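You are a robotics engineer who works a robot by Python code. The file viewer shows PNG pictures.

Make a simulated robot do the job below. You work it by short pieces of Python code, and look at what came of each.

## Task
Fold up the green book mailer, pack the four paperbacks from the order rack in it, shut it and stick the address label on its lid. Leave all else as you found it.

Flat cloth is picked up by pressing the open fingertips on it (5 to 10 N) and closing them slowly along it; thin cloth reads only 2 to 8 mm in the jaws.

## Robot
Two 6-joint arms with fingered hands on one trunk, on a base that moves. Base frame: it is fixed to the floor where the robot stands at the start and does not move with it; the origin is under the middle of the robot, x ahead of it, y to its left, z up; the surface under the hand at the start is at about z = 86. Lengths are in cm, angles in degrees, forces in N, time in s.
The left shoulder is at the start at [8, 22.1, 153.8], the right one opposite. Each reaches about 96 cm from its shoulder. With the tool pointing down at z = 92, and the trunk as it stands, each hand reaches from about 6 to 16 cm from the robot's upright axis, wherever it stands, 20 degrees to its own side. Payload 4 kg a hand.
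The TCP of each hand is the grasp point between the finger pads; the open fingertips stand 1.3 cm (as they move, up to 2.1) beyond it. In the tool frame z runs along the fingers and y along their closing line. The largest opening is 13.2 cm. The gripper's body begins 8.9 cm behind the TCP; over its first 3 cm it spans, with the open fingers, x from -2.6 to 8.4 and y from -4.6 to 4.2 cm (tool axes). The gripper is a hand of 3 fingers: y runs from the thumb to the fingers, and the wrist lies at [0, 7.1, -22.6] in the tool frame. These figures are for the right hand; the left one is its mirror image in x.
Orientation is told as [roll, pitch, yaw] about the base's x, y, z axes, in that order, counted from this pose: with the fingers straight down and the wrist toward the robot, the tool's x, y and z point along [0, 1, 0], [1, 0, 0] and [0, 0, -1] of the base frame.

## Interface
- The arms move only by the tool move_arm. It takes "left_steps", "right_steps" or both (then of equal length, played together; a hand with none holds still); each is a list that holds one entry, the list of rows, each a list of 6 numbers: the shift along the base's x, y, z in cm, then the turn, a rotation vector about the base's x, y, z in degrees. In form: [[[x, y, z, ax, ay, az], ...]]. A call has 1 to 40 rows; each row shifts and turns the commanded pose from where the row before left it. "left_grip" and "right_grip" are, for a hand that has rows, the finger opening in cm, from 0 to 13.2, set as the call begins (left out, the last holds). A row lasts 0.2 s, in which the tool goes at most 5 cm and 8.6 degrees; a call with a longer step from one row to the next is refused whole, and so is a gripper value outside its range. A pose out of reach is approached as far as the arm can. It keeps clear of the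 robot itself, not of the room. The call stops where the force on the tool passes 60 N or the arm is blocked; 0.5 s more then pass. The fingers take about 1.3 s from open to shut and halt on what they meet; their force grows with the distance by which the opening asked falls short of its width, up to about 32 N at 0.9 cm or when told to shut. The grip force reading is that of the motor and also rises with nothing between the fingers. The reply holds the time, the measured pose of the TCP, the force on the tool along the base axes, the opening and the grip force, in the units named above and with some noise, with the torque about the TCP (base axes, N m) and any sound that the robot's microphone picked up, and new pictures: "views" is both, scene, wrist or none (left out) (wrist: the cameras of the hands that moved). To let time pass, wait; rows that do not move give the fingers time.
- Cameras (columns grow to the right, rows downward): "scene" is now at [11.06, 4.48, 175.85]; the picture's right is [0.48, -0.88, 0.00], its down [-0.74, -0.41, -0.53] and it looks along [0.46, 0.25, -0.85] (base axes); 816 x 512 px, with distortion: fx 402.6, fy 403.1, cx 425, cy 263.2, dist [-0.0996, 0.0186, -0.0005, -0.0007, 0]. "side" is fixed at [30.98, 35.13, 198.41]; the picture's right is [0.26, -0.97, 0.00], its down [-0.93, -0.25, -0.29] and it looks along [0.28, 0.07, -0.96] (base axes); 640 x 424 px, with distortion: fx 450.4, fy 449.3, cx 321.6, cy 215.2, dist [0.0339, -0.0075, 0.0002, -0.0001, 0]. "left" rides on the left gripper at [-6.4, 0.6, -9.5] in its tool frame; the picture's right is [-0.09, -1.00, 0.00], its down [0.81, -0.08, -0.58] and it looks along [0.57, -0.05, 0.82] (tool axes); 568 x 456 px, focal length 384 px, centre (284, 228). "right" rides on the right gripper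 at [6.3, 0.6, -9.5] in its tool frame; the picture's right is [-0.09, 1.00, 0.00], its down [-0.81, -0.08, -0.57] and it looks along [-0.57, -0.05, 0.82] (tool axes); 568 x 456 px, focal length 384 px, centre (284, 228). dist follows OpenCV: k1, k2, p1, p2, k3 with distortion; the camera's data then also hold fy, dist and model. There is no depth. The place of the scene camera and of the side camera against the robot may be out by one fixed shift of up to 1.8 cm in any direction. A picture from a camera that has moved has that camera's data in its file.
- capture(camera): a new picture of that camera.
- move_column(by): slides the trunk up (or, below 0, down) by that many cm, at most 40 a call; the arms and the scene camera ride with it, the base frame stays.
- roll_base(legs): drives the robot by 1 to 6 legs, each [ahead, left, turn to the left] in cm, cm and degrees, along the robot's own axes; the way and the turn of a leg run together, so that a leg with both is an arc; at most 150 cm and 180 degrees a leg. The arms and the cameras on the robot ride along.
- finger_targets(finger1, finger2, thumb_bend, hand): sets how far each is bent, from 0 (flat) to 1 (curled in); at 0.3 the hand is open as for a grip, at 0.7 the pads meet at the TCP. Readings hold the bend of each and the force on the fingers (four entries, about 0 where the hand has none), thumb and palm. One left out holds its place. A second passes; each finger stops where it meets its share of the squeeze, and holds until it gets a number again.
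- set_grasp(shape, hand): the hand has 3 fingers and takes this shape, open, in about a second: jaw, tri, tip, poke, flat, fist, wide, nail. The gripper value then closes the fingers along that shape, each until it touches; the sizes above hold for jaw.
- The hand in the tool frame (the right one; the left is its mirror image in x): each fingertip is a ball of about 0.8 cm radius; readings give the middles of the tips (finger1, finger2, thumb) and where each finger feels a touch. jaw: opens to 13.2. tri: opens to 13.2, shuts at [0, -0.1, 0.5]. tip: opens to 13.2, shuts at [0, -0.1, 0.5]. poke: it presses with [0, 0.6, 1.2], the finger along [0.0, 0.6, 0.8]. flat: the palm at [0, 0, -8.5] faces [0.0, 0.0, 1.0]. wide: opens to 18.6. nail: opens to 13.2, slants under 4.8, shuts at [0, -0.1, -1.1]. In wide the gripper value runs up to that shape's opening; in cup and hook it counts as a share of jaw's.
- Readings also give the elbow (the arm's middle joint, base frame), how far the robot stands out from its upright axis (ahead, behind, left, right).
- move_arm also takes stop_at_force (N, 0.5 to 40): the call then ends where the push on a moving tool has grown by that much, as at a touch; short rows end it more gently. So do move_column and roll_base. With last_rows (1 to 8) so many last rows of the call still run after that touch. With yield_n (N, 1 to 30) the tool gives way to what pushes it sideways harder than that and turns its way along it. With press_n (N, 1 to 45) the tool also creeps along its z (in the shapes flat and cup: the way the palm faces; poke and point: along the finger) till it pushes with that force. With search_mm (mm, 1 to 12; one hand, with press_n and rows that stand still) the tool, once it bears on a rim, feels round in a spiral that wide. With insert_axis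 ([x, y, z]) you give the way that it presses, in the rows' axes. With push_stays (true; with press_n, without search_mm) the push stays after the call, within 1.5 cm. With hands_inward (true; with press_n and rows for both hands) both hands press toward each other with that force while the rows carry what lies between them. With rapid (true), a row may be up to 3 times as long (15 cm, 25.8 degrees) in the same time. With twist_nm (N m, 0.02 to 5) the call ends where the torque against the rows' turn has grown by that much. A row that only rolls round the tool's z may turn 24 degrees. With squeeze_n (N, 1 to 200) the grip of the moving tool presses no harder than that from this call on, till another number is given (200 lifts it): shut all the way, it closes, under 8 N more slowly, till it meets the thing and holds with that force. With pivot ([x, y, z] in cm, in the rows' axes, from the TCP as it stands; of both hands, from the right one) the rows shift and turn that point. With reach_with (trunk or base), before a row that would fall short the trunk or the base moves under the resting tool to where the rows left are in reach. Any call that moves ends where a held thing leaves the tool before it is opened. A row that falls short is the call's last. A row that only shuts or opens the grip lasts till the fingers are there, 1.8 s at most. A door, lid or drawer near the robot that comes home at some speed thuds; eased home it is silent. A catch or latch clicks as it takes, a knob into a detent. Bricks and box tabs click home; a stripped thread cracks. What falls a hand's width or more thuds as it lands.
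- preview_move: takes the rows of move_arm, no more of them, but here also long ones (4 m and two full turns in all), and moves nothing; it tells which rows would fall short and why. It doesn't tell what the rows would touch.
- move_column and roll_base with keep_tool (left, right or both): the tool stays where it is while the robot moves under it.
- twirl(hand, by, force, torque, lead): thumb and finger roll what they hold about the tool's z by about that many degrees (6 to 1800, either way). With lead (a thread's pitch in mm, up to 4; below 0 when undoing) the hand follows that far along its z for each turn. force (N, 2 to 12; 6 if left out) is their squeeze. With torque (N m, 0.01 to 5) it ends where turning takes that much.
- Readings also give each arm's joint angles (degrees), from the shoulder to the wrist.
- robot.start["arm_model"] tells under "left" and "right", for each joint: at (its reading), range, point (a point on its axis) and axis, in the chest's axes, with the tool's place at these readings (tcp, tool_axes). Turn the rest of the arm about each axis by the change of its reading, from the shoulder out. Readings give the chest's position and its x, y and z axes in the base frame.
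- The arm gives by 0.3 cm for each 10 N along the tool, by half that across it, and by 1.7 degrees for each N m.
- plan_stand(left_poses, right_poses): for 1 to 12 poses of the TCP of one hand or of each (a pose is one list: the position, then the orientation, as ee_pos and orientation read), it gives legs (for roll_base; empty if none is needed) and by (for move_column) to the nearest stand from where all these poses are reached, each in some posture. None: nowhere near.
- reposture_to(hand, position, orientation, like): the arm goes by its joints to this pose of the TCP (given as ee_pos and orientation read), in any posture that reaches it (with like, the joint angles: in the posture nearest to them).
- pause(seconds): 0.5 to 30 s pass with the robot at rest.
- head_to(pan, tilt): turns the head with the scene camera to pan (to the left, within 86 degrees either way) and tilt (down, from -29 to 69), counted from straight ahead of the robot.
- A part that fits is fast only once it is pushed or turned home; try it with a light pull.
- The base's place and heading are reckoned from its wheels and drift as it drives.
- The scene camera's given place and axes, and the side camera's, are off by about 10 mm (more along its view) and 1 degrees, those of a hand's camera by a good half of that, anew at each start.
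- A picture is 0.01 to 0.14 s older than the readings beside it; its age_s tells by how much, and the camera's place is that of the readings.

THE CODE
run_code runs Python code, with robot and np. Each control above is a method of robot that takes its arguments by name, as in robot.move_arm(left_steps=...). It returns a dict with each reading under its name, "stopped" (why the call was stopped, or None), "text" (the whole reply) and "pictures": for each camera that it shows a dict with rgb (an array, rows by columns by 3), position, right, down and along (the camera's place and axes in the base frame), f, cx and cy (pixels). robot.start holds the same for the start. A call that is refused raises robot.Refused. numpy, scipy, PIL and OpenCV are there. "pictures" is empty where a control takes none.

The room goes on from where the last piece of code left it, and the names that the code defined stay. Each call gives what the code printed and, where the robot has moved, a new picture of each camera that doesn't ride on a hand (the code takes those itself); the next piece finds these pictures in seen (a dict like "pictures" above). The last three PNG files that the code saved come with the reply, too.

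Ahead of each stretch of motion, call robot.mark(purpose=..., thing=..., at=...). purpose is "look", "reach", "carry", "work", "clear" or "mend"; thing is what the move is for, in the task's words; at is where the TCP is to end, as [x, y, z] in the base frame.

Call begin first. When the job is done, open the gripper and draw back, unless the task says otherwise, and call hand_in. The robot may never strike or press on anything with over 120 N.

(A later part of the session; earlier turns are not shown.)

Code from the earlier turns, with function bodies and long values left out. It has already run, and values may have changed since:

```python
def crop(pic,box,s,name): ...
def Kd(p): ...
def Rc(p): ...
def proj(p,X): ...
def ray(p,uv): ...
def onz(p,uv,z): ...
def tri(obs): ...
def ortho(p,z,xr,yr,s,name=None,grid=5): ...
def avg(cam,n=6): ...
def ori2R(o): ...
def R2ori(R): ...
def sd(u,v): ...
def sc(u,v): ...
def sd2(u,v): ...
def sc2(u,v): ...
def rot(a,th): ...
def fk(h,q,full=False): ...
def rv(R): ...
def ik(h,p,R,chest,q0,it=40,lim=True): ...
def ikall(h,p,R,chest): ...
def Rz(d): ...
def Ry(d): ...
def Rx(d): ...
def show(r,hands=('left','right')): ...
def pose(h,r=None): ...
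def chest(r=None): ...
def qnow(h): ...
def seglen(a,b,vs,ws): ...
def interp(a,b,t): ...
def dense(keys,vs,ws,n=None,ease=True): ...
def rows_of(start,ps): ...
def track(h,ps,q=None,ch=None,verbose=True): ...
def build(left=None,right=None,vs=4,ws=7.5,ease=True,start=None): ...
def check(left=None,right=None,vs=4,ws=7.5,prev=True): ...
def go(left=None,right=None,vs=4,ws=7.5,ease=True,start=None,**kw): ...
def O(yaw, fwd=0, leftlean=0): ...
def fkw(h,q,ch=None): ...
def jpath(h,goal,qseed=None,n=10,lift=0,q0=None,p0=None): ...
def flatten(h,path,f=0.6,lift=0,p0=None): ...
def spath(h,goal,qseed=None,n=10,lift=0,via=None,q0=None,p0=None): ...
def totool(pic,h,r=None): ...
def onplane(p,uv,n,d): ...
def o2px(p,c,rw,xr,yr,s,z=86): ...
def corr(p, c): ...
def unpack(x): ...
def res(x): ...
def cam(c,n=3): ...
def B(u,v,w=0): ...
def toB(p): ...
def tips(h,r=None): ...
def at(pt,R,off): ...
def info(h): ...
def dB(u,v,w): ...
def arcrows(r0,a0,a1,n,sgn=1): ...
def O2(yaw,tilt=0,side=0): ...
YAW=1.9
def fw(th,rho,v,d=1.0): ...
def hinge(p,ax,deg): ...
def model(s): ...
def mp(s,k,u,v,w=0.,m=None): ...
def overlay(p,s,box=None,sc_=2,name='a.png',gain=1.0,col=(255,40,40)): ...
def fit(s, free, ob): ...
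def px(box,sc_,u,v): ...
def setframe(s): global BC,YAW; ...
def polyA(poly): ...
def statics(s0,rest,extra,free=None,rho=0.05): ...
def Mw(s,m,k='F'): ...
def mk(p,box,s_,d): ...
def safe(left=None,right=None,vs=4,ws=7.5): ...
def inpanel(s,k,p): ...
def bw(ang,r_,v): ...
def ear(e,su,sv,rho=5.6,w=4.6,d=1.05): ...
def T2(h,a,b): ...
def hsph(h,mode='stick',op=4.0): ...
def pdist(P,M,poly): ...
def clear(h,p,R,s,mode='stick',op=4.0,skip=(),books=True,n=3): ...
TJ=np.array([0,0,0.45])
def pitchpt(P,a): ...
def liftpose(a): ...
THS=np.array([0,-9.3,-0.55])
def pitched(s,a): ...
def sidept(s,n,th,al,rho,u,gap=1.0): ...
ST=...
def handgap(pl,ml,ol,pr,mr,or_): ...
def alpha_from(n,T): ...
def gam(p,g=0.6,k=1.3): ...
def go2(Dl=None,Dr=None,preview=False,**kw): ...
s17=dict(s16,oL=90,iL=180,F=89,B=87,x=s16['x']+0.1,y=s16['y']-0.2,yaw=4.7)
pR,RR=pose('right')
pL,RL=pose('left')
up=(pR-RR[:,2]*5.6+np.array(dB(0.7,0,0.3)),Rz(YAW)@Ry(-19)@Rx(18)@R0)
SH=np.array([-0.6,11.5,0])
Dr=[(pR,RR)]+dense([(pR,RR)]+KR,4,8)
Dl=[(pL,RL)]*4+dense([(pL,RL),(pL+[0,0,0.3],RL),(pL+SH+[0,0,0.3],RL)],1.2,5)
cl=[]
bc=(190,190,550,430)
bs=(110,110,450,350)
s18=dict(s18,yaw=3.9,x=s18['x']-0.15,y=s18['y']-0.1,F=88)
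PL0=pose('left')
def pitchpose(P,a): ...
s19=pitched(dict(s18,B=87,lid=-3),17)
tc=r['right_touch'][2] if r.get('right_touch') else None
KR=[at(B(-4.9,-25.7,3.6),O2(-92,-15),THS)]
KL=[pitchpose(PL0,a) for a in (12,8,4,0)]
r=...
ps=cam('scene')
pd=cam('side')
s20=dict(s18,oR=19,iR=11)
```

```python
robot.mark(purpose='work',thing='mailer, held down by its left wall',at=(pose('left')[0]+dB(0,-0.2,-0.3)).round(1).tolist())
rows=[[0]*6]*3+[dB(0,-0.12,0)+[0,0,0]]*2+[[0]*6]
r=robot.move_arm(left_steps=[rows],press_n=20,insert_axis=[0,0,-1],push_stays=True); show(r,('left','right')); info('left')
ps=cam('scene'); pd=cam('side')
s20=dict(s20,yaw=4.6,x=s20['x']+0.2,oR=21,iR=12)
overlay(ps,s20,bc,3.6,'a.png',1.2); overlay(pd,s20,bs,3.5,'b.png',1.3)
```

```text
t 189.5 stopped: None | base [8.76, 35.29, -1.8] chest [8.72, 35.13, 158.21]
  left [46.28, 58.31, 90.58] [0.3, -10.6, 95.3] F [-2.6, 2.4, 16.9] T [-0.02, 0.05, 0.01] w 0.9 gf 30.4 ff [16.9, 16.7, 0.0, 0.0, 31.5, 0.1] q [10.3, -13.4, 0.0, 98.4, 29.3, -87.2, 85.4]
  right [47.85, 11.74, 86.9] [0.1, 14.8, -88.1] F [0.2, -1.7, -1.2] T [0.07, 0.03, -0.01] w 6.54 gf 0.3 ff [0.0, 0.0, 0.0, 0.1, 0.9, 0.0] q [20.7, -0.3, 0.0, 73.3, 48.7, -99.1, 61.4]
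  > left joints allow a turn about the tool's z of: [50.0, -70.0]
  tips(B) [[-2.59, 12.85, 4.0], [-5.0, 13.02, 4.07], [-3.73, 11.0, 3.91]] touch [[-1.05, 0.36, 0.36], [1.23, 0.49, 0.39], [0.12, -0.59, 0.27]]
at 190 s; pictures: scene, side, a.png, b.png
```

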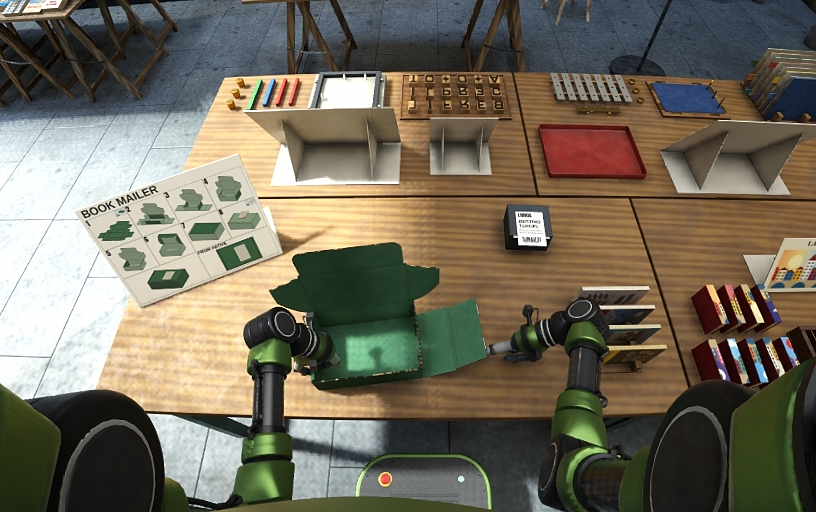

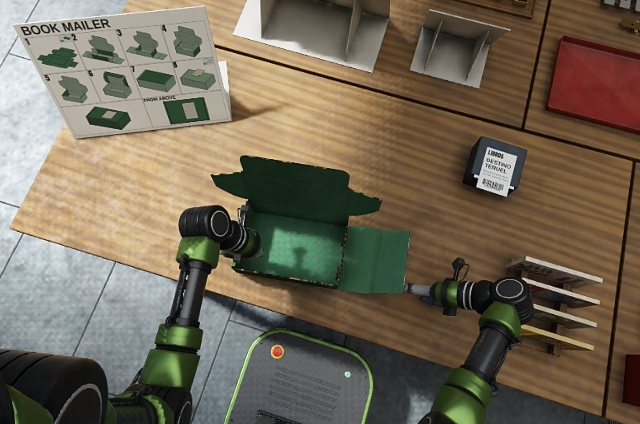

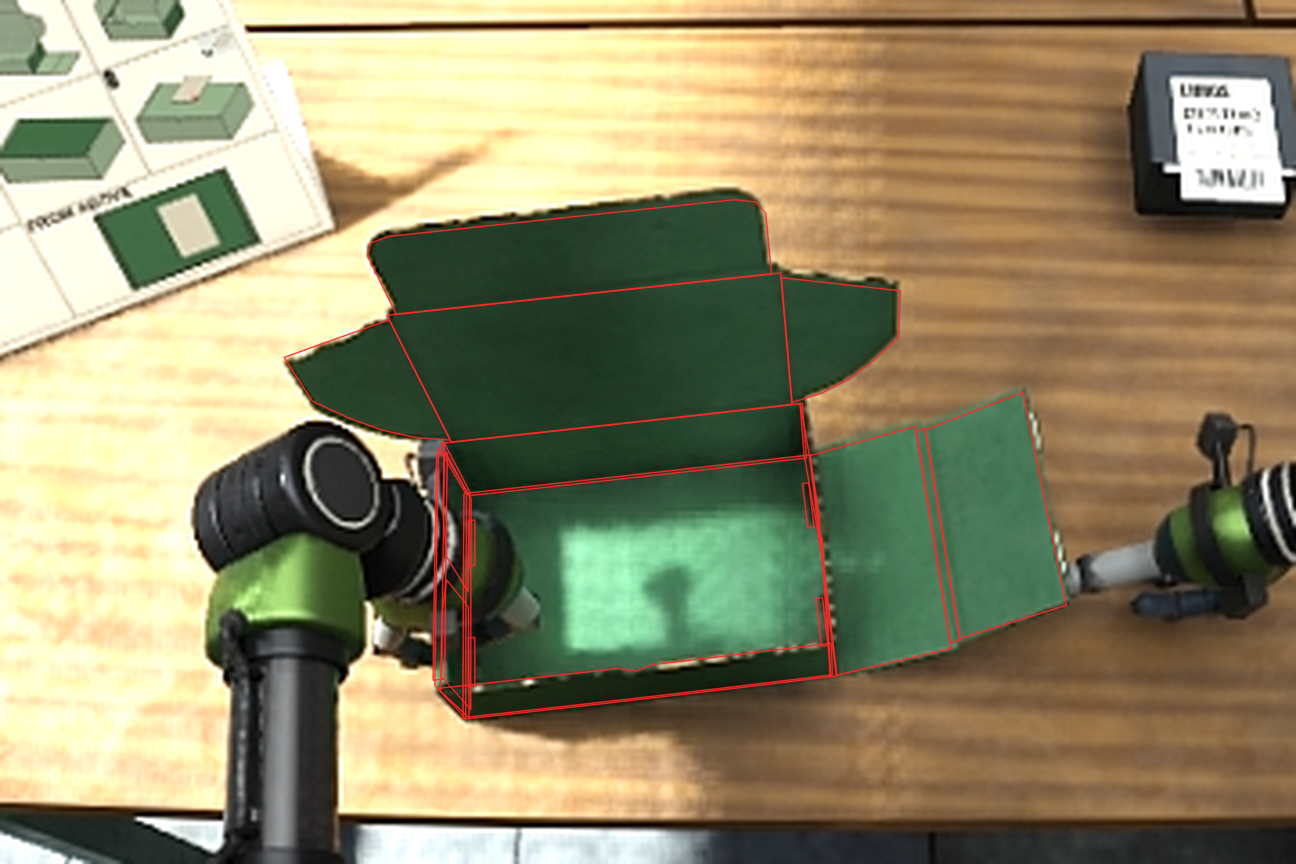

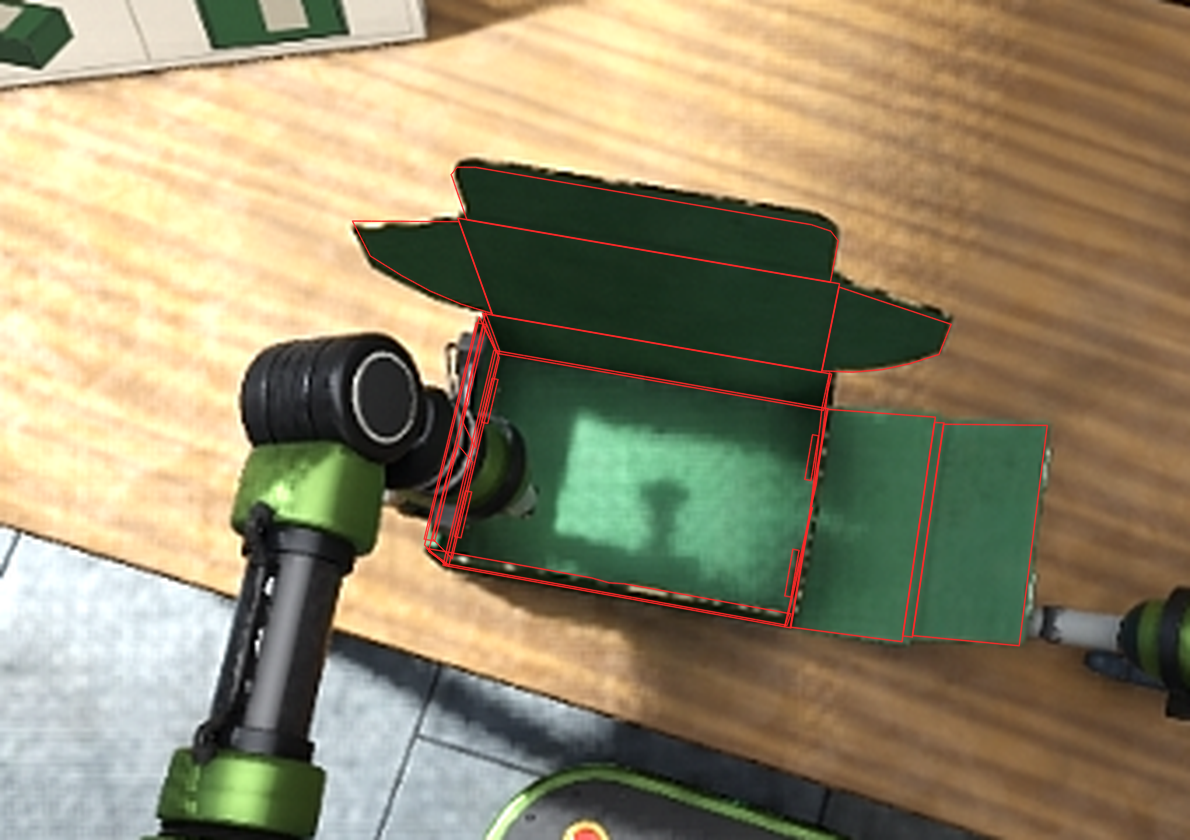

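```python
s20=dict(s20,B=86); setframe(s20)
YR=[92,93,93,93,92,92]
KR=[at(sidept(s20,'R',th,al,rho,u,g),O2(-y,t),THS) for (th,al,rho,u,t,g),y in zip(ST,YR)]
print([clear('right',p,R,dict(s20,oR=st[0],iR=st[1]),skip=('iR','bR','oR'),n=1) for st,(p,R) in zip(ST,KR)])
safe(right=KR,vs=1.8,ws=5)
robot.mark(purpose='work',thing='right side wall of the mailer',at=KR[-1][0].round(1).tolist())
r=go(right=KR,vs=1.8,ws=5); show(r,('left',)); info('right'); print(r['right_fingertips'])
ps=cam('scene'); pd=cam('side'); s21=dict(s20,oR=90,iR=32,eFR=90,eBR=90)
overlay(ps,s21,bc,3.6,'a.png',1.2); overlay(pd,s21,bs,3.5,'b.png',1.3); overlay(cam('right'),s21,None,1.6,'c.png',1.3)
```

```text
[[('table:fing', 4.4)], [('table:fing', 6.8)], [('eFR:thumb', 7.2)], [('eFR:thumb', 6.2)], [('eFR:thumb', 6.0)], [('eFR:thumb', 6.2)]]
right n 13 maxerr 0.01 bad [] min [  -0.   -5.   74.   50. -104.   62.] max [ 20.  -0.  89.  67. -91.  81.] end [ -0.  -5.  88.  67. -91.  81.] step 3.0
t 192.7 stopped: None | base [8.76, 35.29, -1.8] chest [8.7, 35.16, 158.21]
  right [48.38, 28.4, 96.02] [0.1, 28.3, -87.3] F [-0.6, -1.3, 0.0] T [0.13, 0.0, 0.02] w 6.51 gf 0.5 ff [0.1, 0.0, 0.1, 0.0, 1.6, 0.0] q [0.1, -6.0, 0.0, 89.0, 67.9, -92.0, 81.5]
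  > right joints allow a turn about the tool's z of: [80.0, -40.0]
t 192.7 stopped: None | base [8.76, 35.29, -1.8] chest [8.7, 35.16, 158.21]
  left [46.18, 58.22, 90.53] [0.2, -11.0, 95.4] F [-2.2, 3.0, 18.9] T [0.09, 0.05, 0.03] w 1.04 gf 30.6 ff [16.9, 16.0, 0.0, 0.0, 29.9, 0.0] q [10.1, -13.4, 0.0, 98.3, 29.1, -86.9, 85.5]
  > right joints allow a turn about the tool's z of: [80.0, -40.0]
  tips(B) [[-2.96, -17.55, 13.14], [-5.33, -17.49, 13.24], [-3.87, -9.88, 15.14]] touch [None, None, [-0.07, -10.21, -0.29]]
[[1.19, -1.98, -2.82], [-1.18, -2.01, -2.92], [0.03, -9.65, -0.96]]
at 193 s; pictures: scene, side, a.png, b.png, c.png
```

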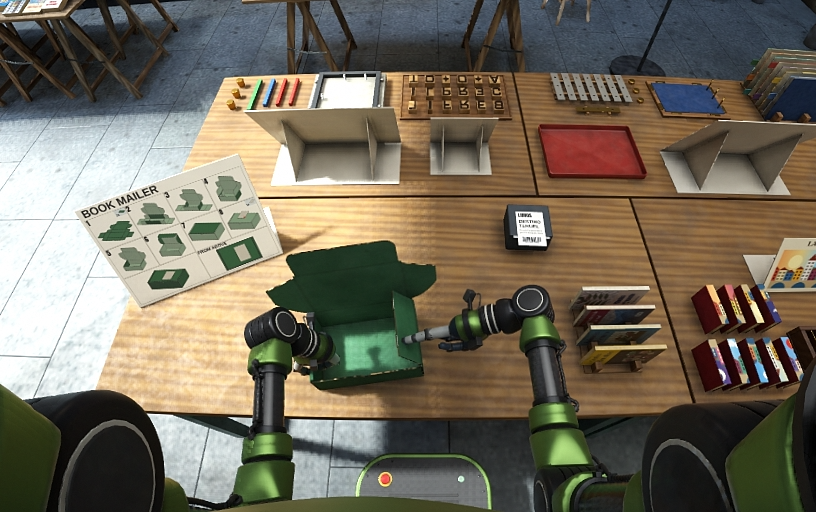

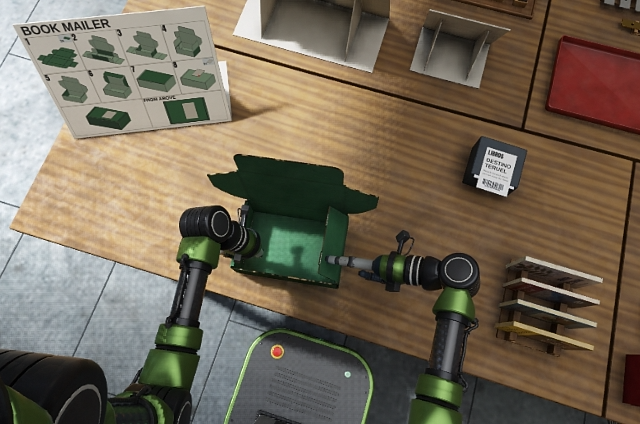

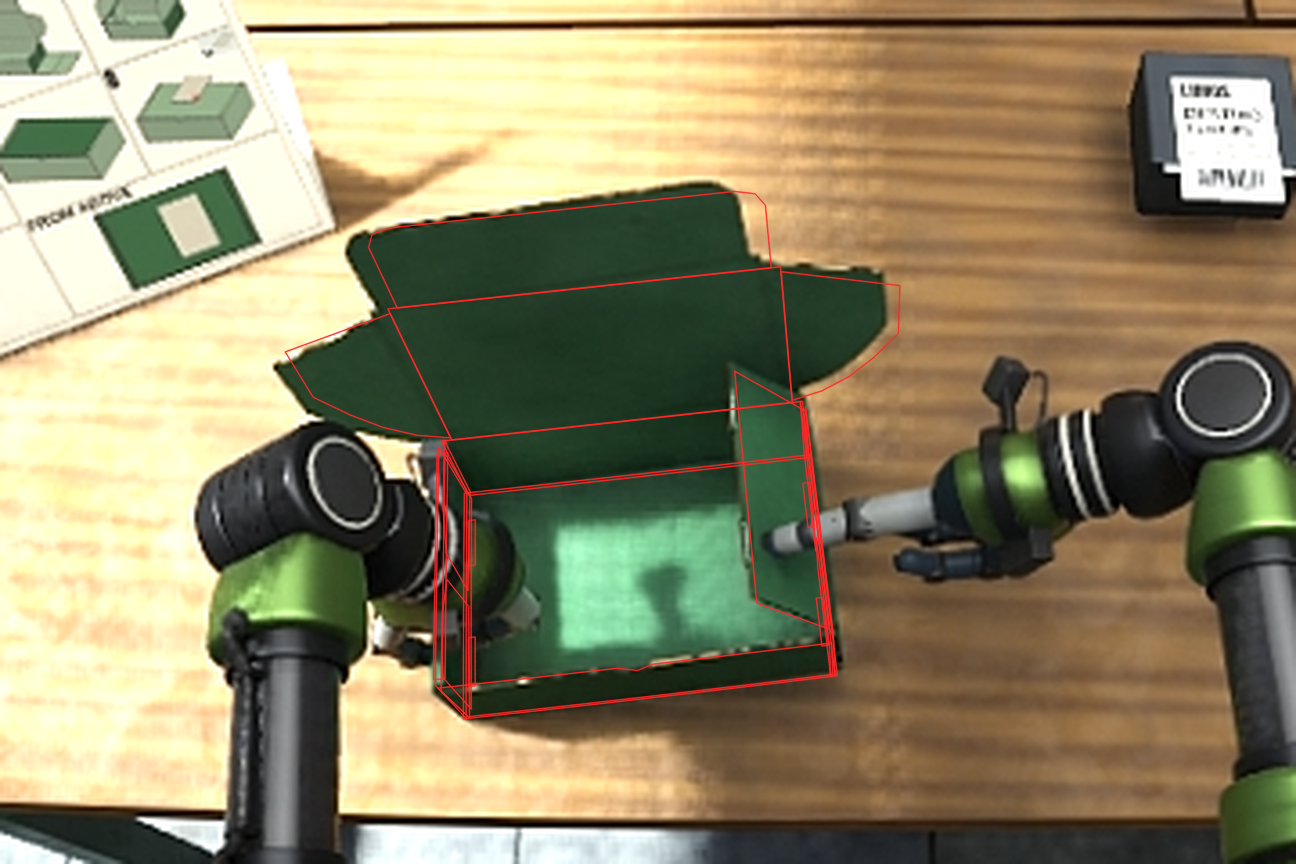

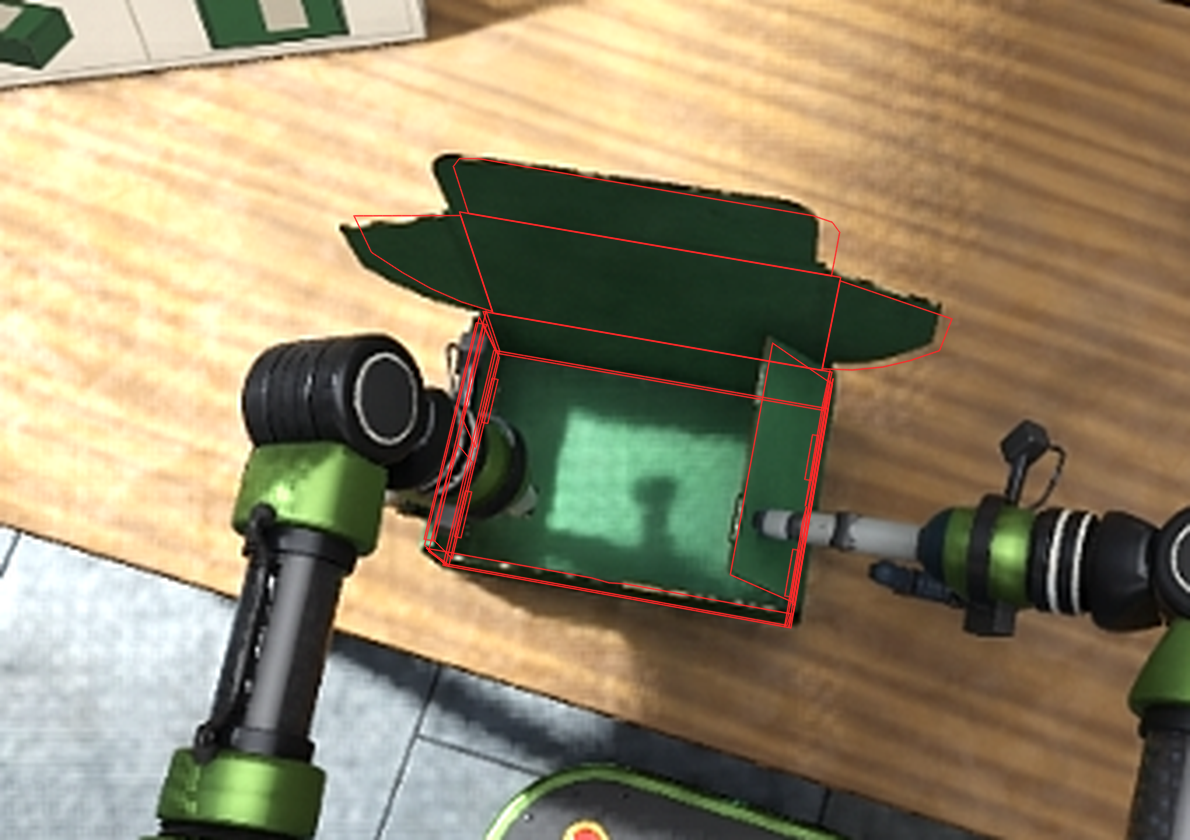

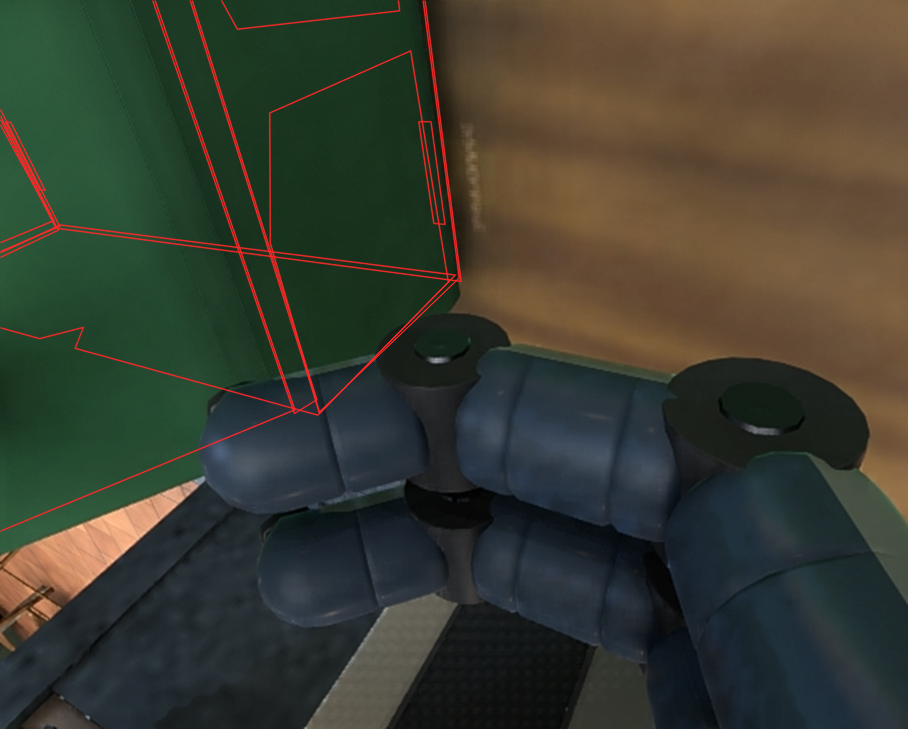

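```python
TJ5=np.array([0,-3.55,0.43]); FJ5=np.array([0,3.5,0.5])
P0=pose('right'); K=[at(B(-3.8,-8.7,12.9),O2(-91,-28),TJ5)]
Dr=[P0]+dense([P0]+K,1.05,5)
print(len(Dr),clear('right',*K[0],dict(s21,iR=48),'jaw',5.4,n=4))
go2(None,Dr,preview=True)
robot.mark(purpose='work',thing='right inner wall of the mailer',at=K[-1][0].round(1).tolist())
r=go2(None,Dr,right_grip=5.4); show(r,('left',)); info('right'); print(r['right_fingertips'])
s15=dict(s21)
al=alpha_from('R',tips('right')[2]); print(al)
ps=cam('scene'); pd=cam('side'); s22=dict(s21,iR=al[0])
overlay(ps,s22,bc,3.6,'a.png',1.2); overlay(pd,s22,bs,3.5,'b.png',1.3); overlay(gam(cam('right')),s22,None,1.6,'c.png')
```

```text
8 [('iR:thumb', -0.3), ('bR:fing', 1.7), ('oR:fing', 1.8), ('eFR:fing', 2.2)]
right n 8 maxerr 0.02 bad [] min [-10.  -6.  88.  68. -92.  82.] max [ -0.  -5.  92.  68. -84.  88.] end [-10.  -5.  92.  68. -84.  88.] step 2.0
t 196.6 stopped: None | base [8.76, 35.29, -1.8] chest [8.72, 35.09, 158.21]
  right [48.33, 34.19, 97.87] [0.0, 27.9, -86.3] F [0.0, -1.3, 1.5] T [0.08, 0.01, 0.06] w 5.66 gf 0.1 ff [0.1, 0.0, 0.0, 0.1, 1.8, 0.1] q [-10.0, -5.8, 0.0, 92.1, 68.1, -84.8, 88.1]
  > right joints allow a turn about the tool's z of: [70.0, -50.0]
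t 196.6 stopped: None | base [8.76, 35.29, -1.8] chest [8.72, 35.09, 158.21]
  left [46.24, 58.16, 90.6] [0.2, -10.9, 95.4] F [0.1, -1.2, 18.3] T [0.08, 0.03, 0.03] w 1.07 gf 29.9 ff [15.9, 15.4, 0.0, 0.0, 32.0, 0.0] q [9.9, -13.4, 0.0, 98.3, 29.1, -86.8, 85.5]
  > right joints allow a turn about the tool's z of: [70.0, -50.0]
  tips(B) [[-2.6, -14.96, 9.49], [-4.97, -14.95, 9.5], [-3.7, -8.54, 13.01]] touch [None, None, [-0.55, -4.29, 1.41]]
[[1.19, 3.45, 0.53], [-1.18, 3.47, 0.5], [-0.01, -3.86, 0.41]]
(np.float64(50.0), 5.61)
at 197 s; pictures: scene, side, a.png, b.png, c.png
```

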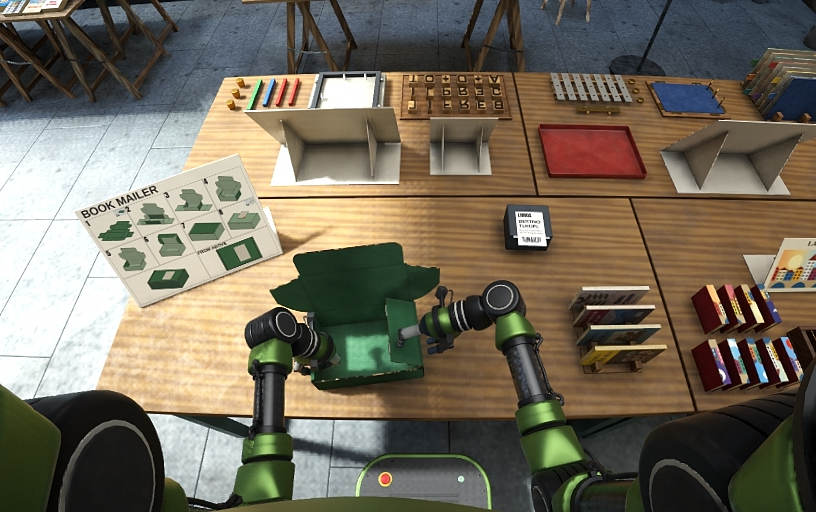

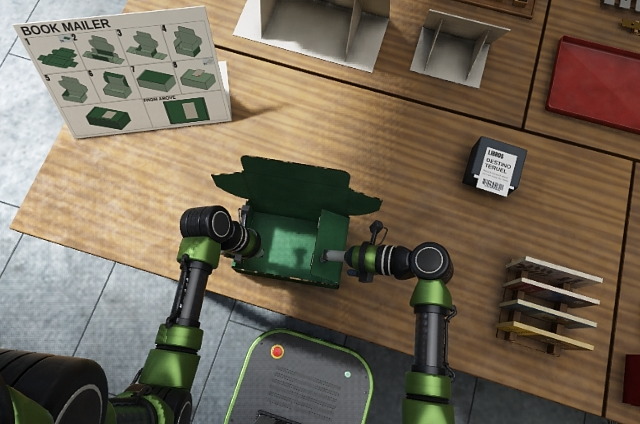

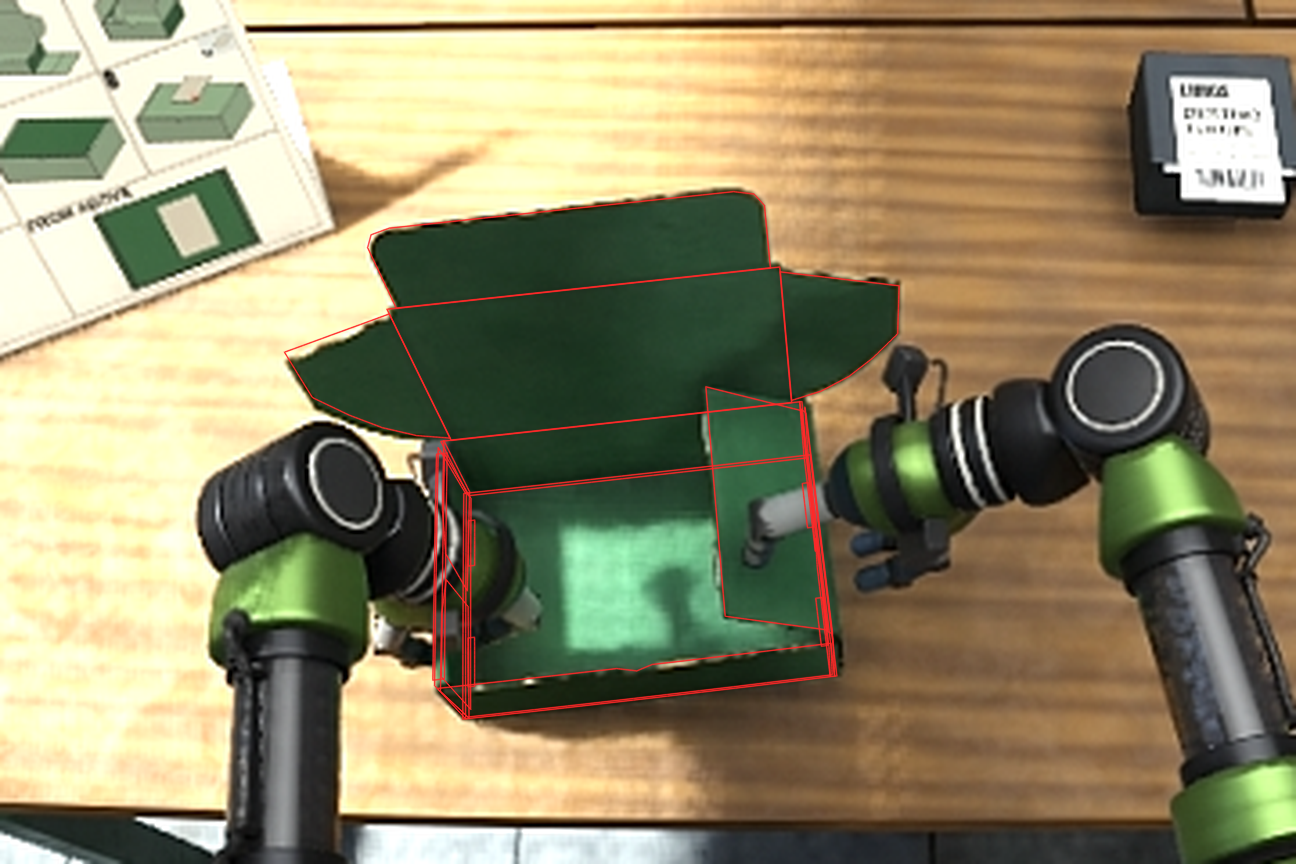

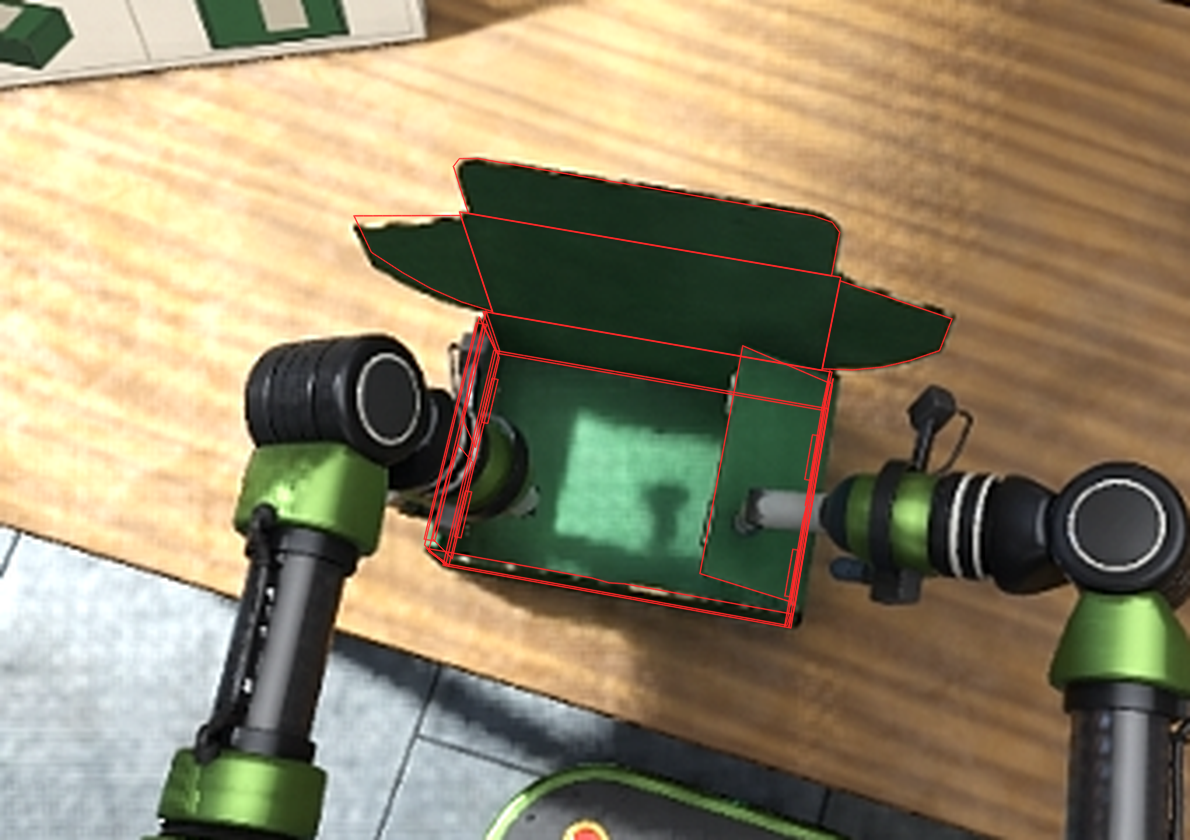

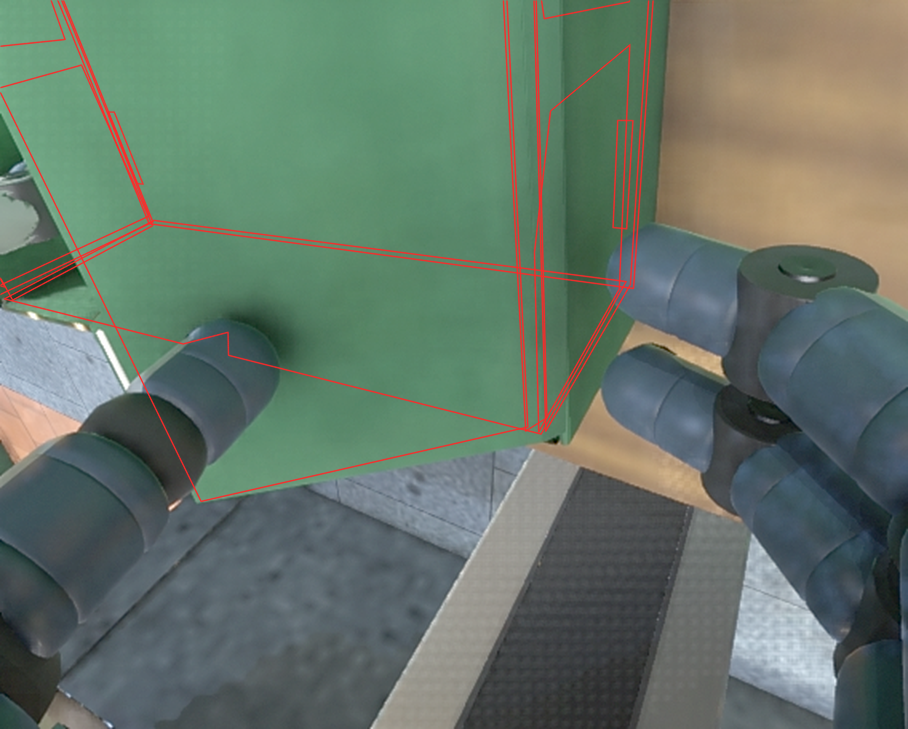

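```python
TJ5=np.array([0,-3.8,0.42]); FJ5=np.array([0,3.46,0.5])
KR=[at(B(-3.8,-7.6,11.7),O2(-90.5,-29),TJ5)]+[at(B(-3.8,-v,w),O2(-90,t),FJ5) for v,w,t in ((13.85,6.6,-28),(13.7,5.4,-24),(13.6,4.7,-14),(13.52,4.35,-4))]
for p,R in KR: print(toB(p+R@TJ5).round(1),toB(p+R@FJ5).round(1),alpha_from('R',p+R@TJ5),clear('right',p,R,s22,'jaw',5.4,skip=('iR','bR','oR','eFR','eBR'),n=2))
safe(right=KR,vs=1.2,ws=4)
robot.mark(purpose='work',thing='right inner wall of the mailer',at=KR[-1][0].round(1).tolist())
r=go(right=KR,vs=1.2,ws=4); show(r,('left',)); info('right'); print(r['right_fingertips'])
al=alpha_from('R',tips('right')[2]); print(al)
ps=cam('scene'); pd=cam('side'); s22=dict(s21,iR=al[0])
overlay(ps,s22,bc,3.6,'a.png',1.2); overlay(gam(cam('right')),s22,None,1.6,'c.png')
```

```text
[-3.8 -7.6 11.7] [ -3.9 -13.9   8.1] (np.float64(66.0), 5.4) [('F:fing', 2.8), ('wR:cam', 4.3)]
[-3.8 -7.5 10.1] [ -3.8 -13.8   6.6] (np.float64(83.0), 4.74) [('F:fing', 2.7), ('wR:cam', 4.1)]
[-3.8 -7.1  8.4] [ -3.8 -13.7   5.4] (np.float64(102.0), 4.8) [('F:fing', 2.6), ('wR:cam', 4.0)]
[-3.8 -6.6  6.5] [ -3.8 -13.6   4.7] (np.float64(119.0), 5.6) [('F:fing', 2.6), ('base:fing', 4.0)]
[-3.8 -6.3  4.9] [ -3.8 -13.5   4.3] (np.float64(130.0), 6.5) [('F:fing', 2.5), ('base:fing', 3.6)]
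right n 10 maxerr 0.01 bad [] min [-27.  -5.  84.  43. -84.  84.] max [-11.  -1.  90.  69. -72. 100.] end [-27.  -1.  85.  43. -72. 100.] step 4.0
t 199.2 stopped: None | base [8.76, 35.29, -1.8] chest [8.71, 35.1, 158.21]
  right [47.94, 36.18, 91.49] [0.1, 3.9, -85.5] F [0.4, -3.2, 3.1] T [-0.01, 0.03, -0.02] w 5.44 gf 0.1 ff [1.4, 1.6, 0.0, 0.1, 1.8, 0.0] q [-26.5, -2.3, 0.0, 86.7, 43.2, -72.4, 100.5]
  > right joints allow a turn about the tool's z of: [50.0, -80.0]
t 199.2 stopped: None | base [8.76, 35.29, -1.8] chest [8.71, 35.1, 158.21]
  left [46.24, 58.16, 90.6] [0.1, -10.9, 95.4] F [-0.7, -0.7, 18.0] T [0.06, 0.06, 0.02] w 1.07 gf 30.4 ff [16.2, 15.5, 0.1, 0.1, 32.1, 0.1] q [9.9, -13.4, 0.0, 98.2, 29.1, -86.8, 85.5]
  > right joints allow a turn about the tool's z of: [50.0, -80.0]
  tips(B) [[-2.71, -13.71, 4.49], [-5.19, -13.7, 4.37], [-4.01, -6.51, 5.01]] touch [[1.02, 2.88, 0.61], [-1.2, 3.02, 0.54], [-0.02, -3.08, 0.95]]
[[1.27, 3.62, 0.46], [-1.21, 3.63, 0.57], [-0.04, -3.59, 0.43]]
(np.float64(130.0), 6.28)
at 199 s; pictures: scene, side, a.png, c.png
```

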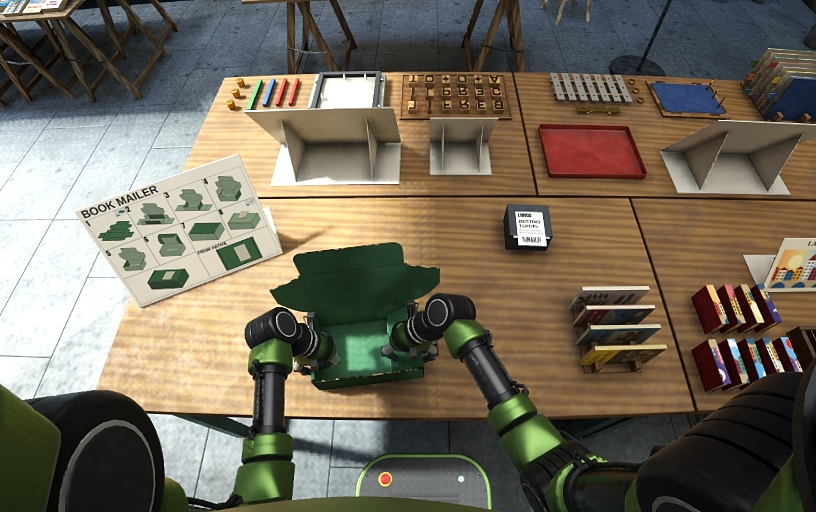

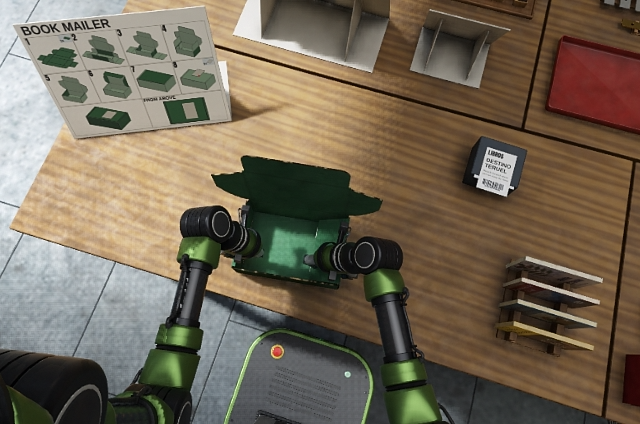

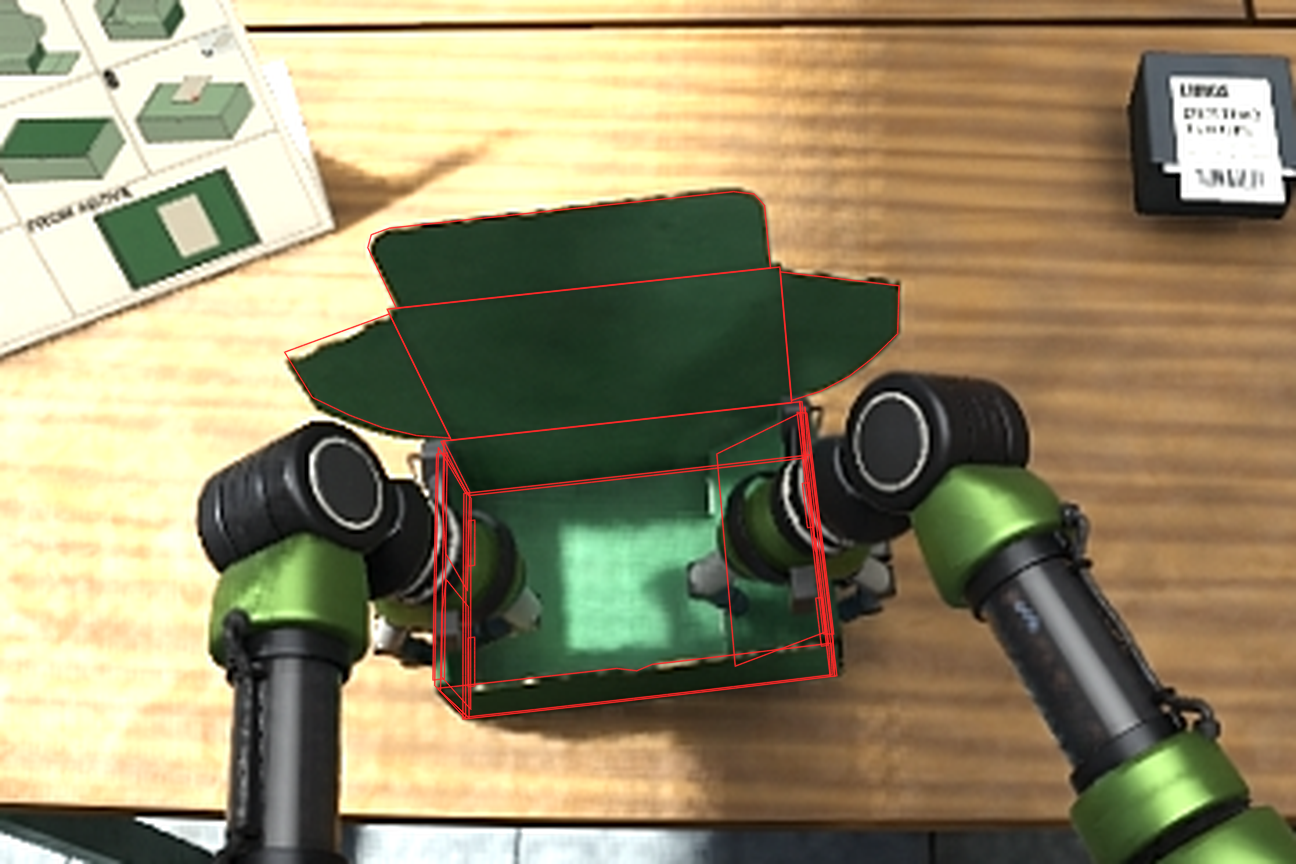

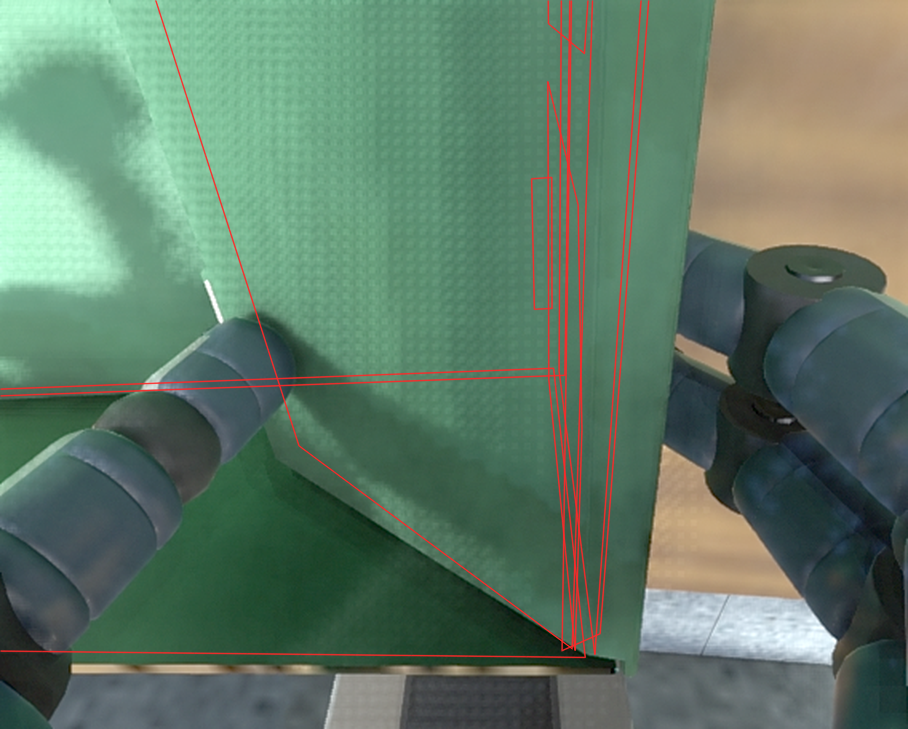

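```python
P0=pose('right'); c=toB(P0[0]+P0[1]@TJ); print(c)
Dr=[at(B(c[0],c[1]+(-12.0-c[1])*f,c[2]+(4.15-c[2])*f),O2(-90,-4+4*f),TJ) for f in (0.36,0.66,0.88,1,1,1)]
go2(None,Dr,preview=True)
r=go2(None,Dr,right_grip=0,squeeze_n=7.5); show(r,('left',)); info('right'); print(r['right_fingertips'])
ps=cam('scene'); pr=cam('right')
overlay(gam(ps),None,(360,280,470,400),8,'a.png'); overlay(gam(pr),None,None,1.6,'c.png')
```

```text
[ -3.97 -10.09   4.74]
right n 6 maxerr 0.01 bad [] min [-26.  -2.  86.  39. -73. 101.] max [-26.  -2.  86.  42. -73. 101.] end [-26.  -2.  86.  39. -73. 101.] step 1.0
t 200.5 stopped: stopped in row 5 (right hand): the held thing left the tool; the commanded pose is now the measured one | base [8.76, 35.29, -1.8] chest [8.73, 35.29, 158.15]
  right [48.15, 34.95, 90.93] [0.1, 1.5, -85.5] F [-0.8, 2.1, -0.1] T [0.02, -0.03, 0.0] w 3.95 gf 4.7 ff [0.0, 0.1, 0.0, 0.1, 2.0, 0.1] q [-26.1, -2.4, 0.0, 86.5, 40.8, -72.9, 100.6]
  > right joints allow a turn about the tool's z of: [50.0, -80.0]
  > stopped in row 5 (right hand): the held thing left the tool; the commanded pose is now the measured one
t 200.5 stopped: stopped in row 5 (right hand): the held thing left the tool; the commanded pose is now the measured one | base [8.76, 35.29, -1.8] chest [8.73, 35.29, 158.15]
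  left [46.24, 58.17, 90.59] [0.1, -10.9, 95.3] F [-0.7, -2.1, 18.2] T [0.07, 0.03, 0.0] w 1.07 gf 30.5 ff [15.8, 15.2, 0.0, 0.0, 33.3, 0.1] q [9.9, -13.4, 0.0, 98.3, 29.2, -86.8, 85.5]
  > right joints allow a turn about the tool's z of: [50.0, -80.0]
  > stopped in row 5 (right hand): the held thing left the tool; the commanded pose is now the measured one
  tips(B) [[-2.64, -14.01, 4.09], [-5.1, -13.95, 4.07], [-3.77, -8.59, 4.31]] touch [None, None, [-0.06, -2.22, 0.76]]
[[1.23, 2.65, 0.47], [-1.23, 2.6, 0.49], [0.09, -2.77, 0.39]]
at 201 s; pictures: scene, side, a.png, c.png
```

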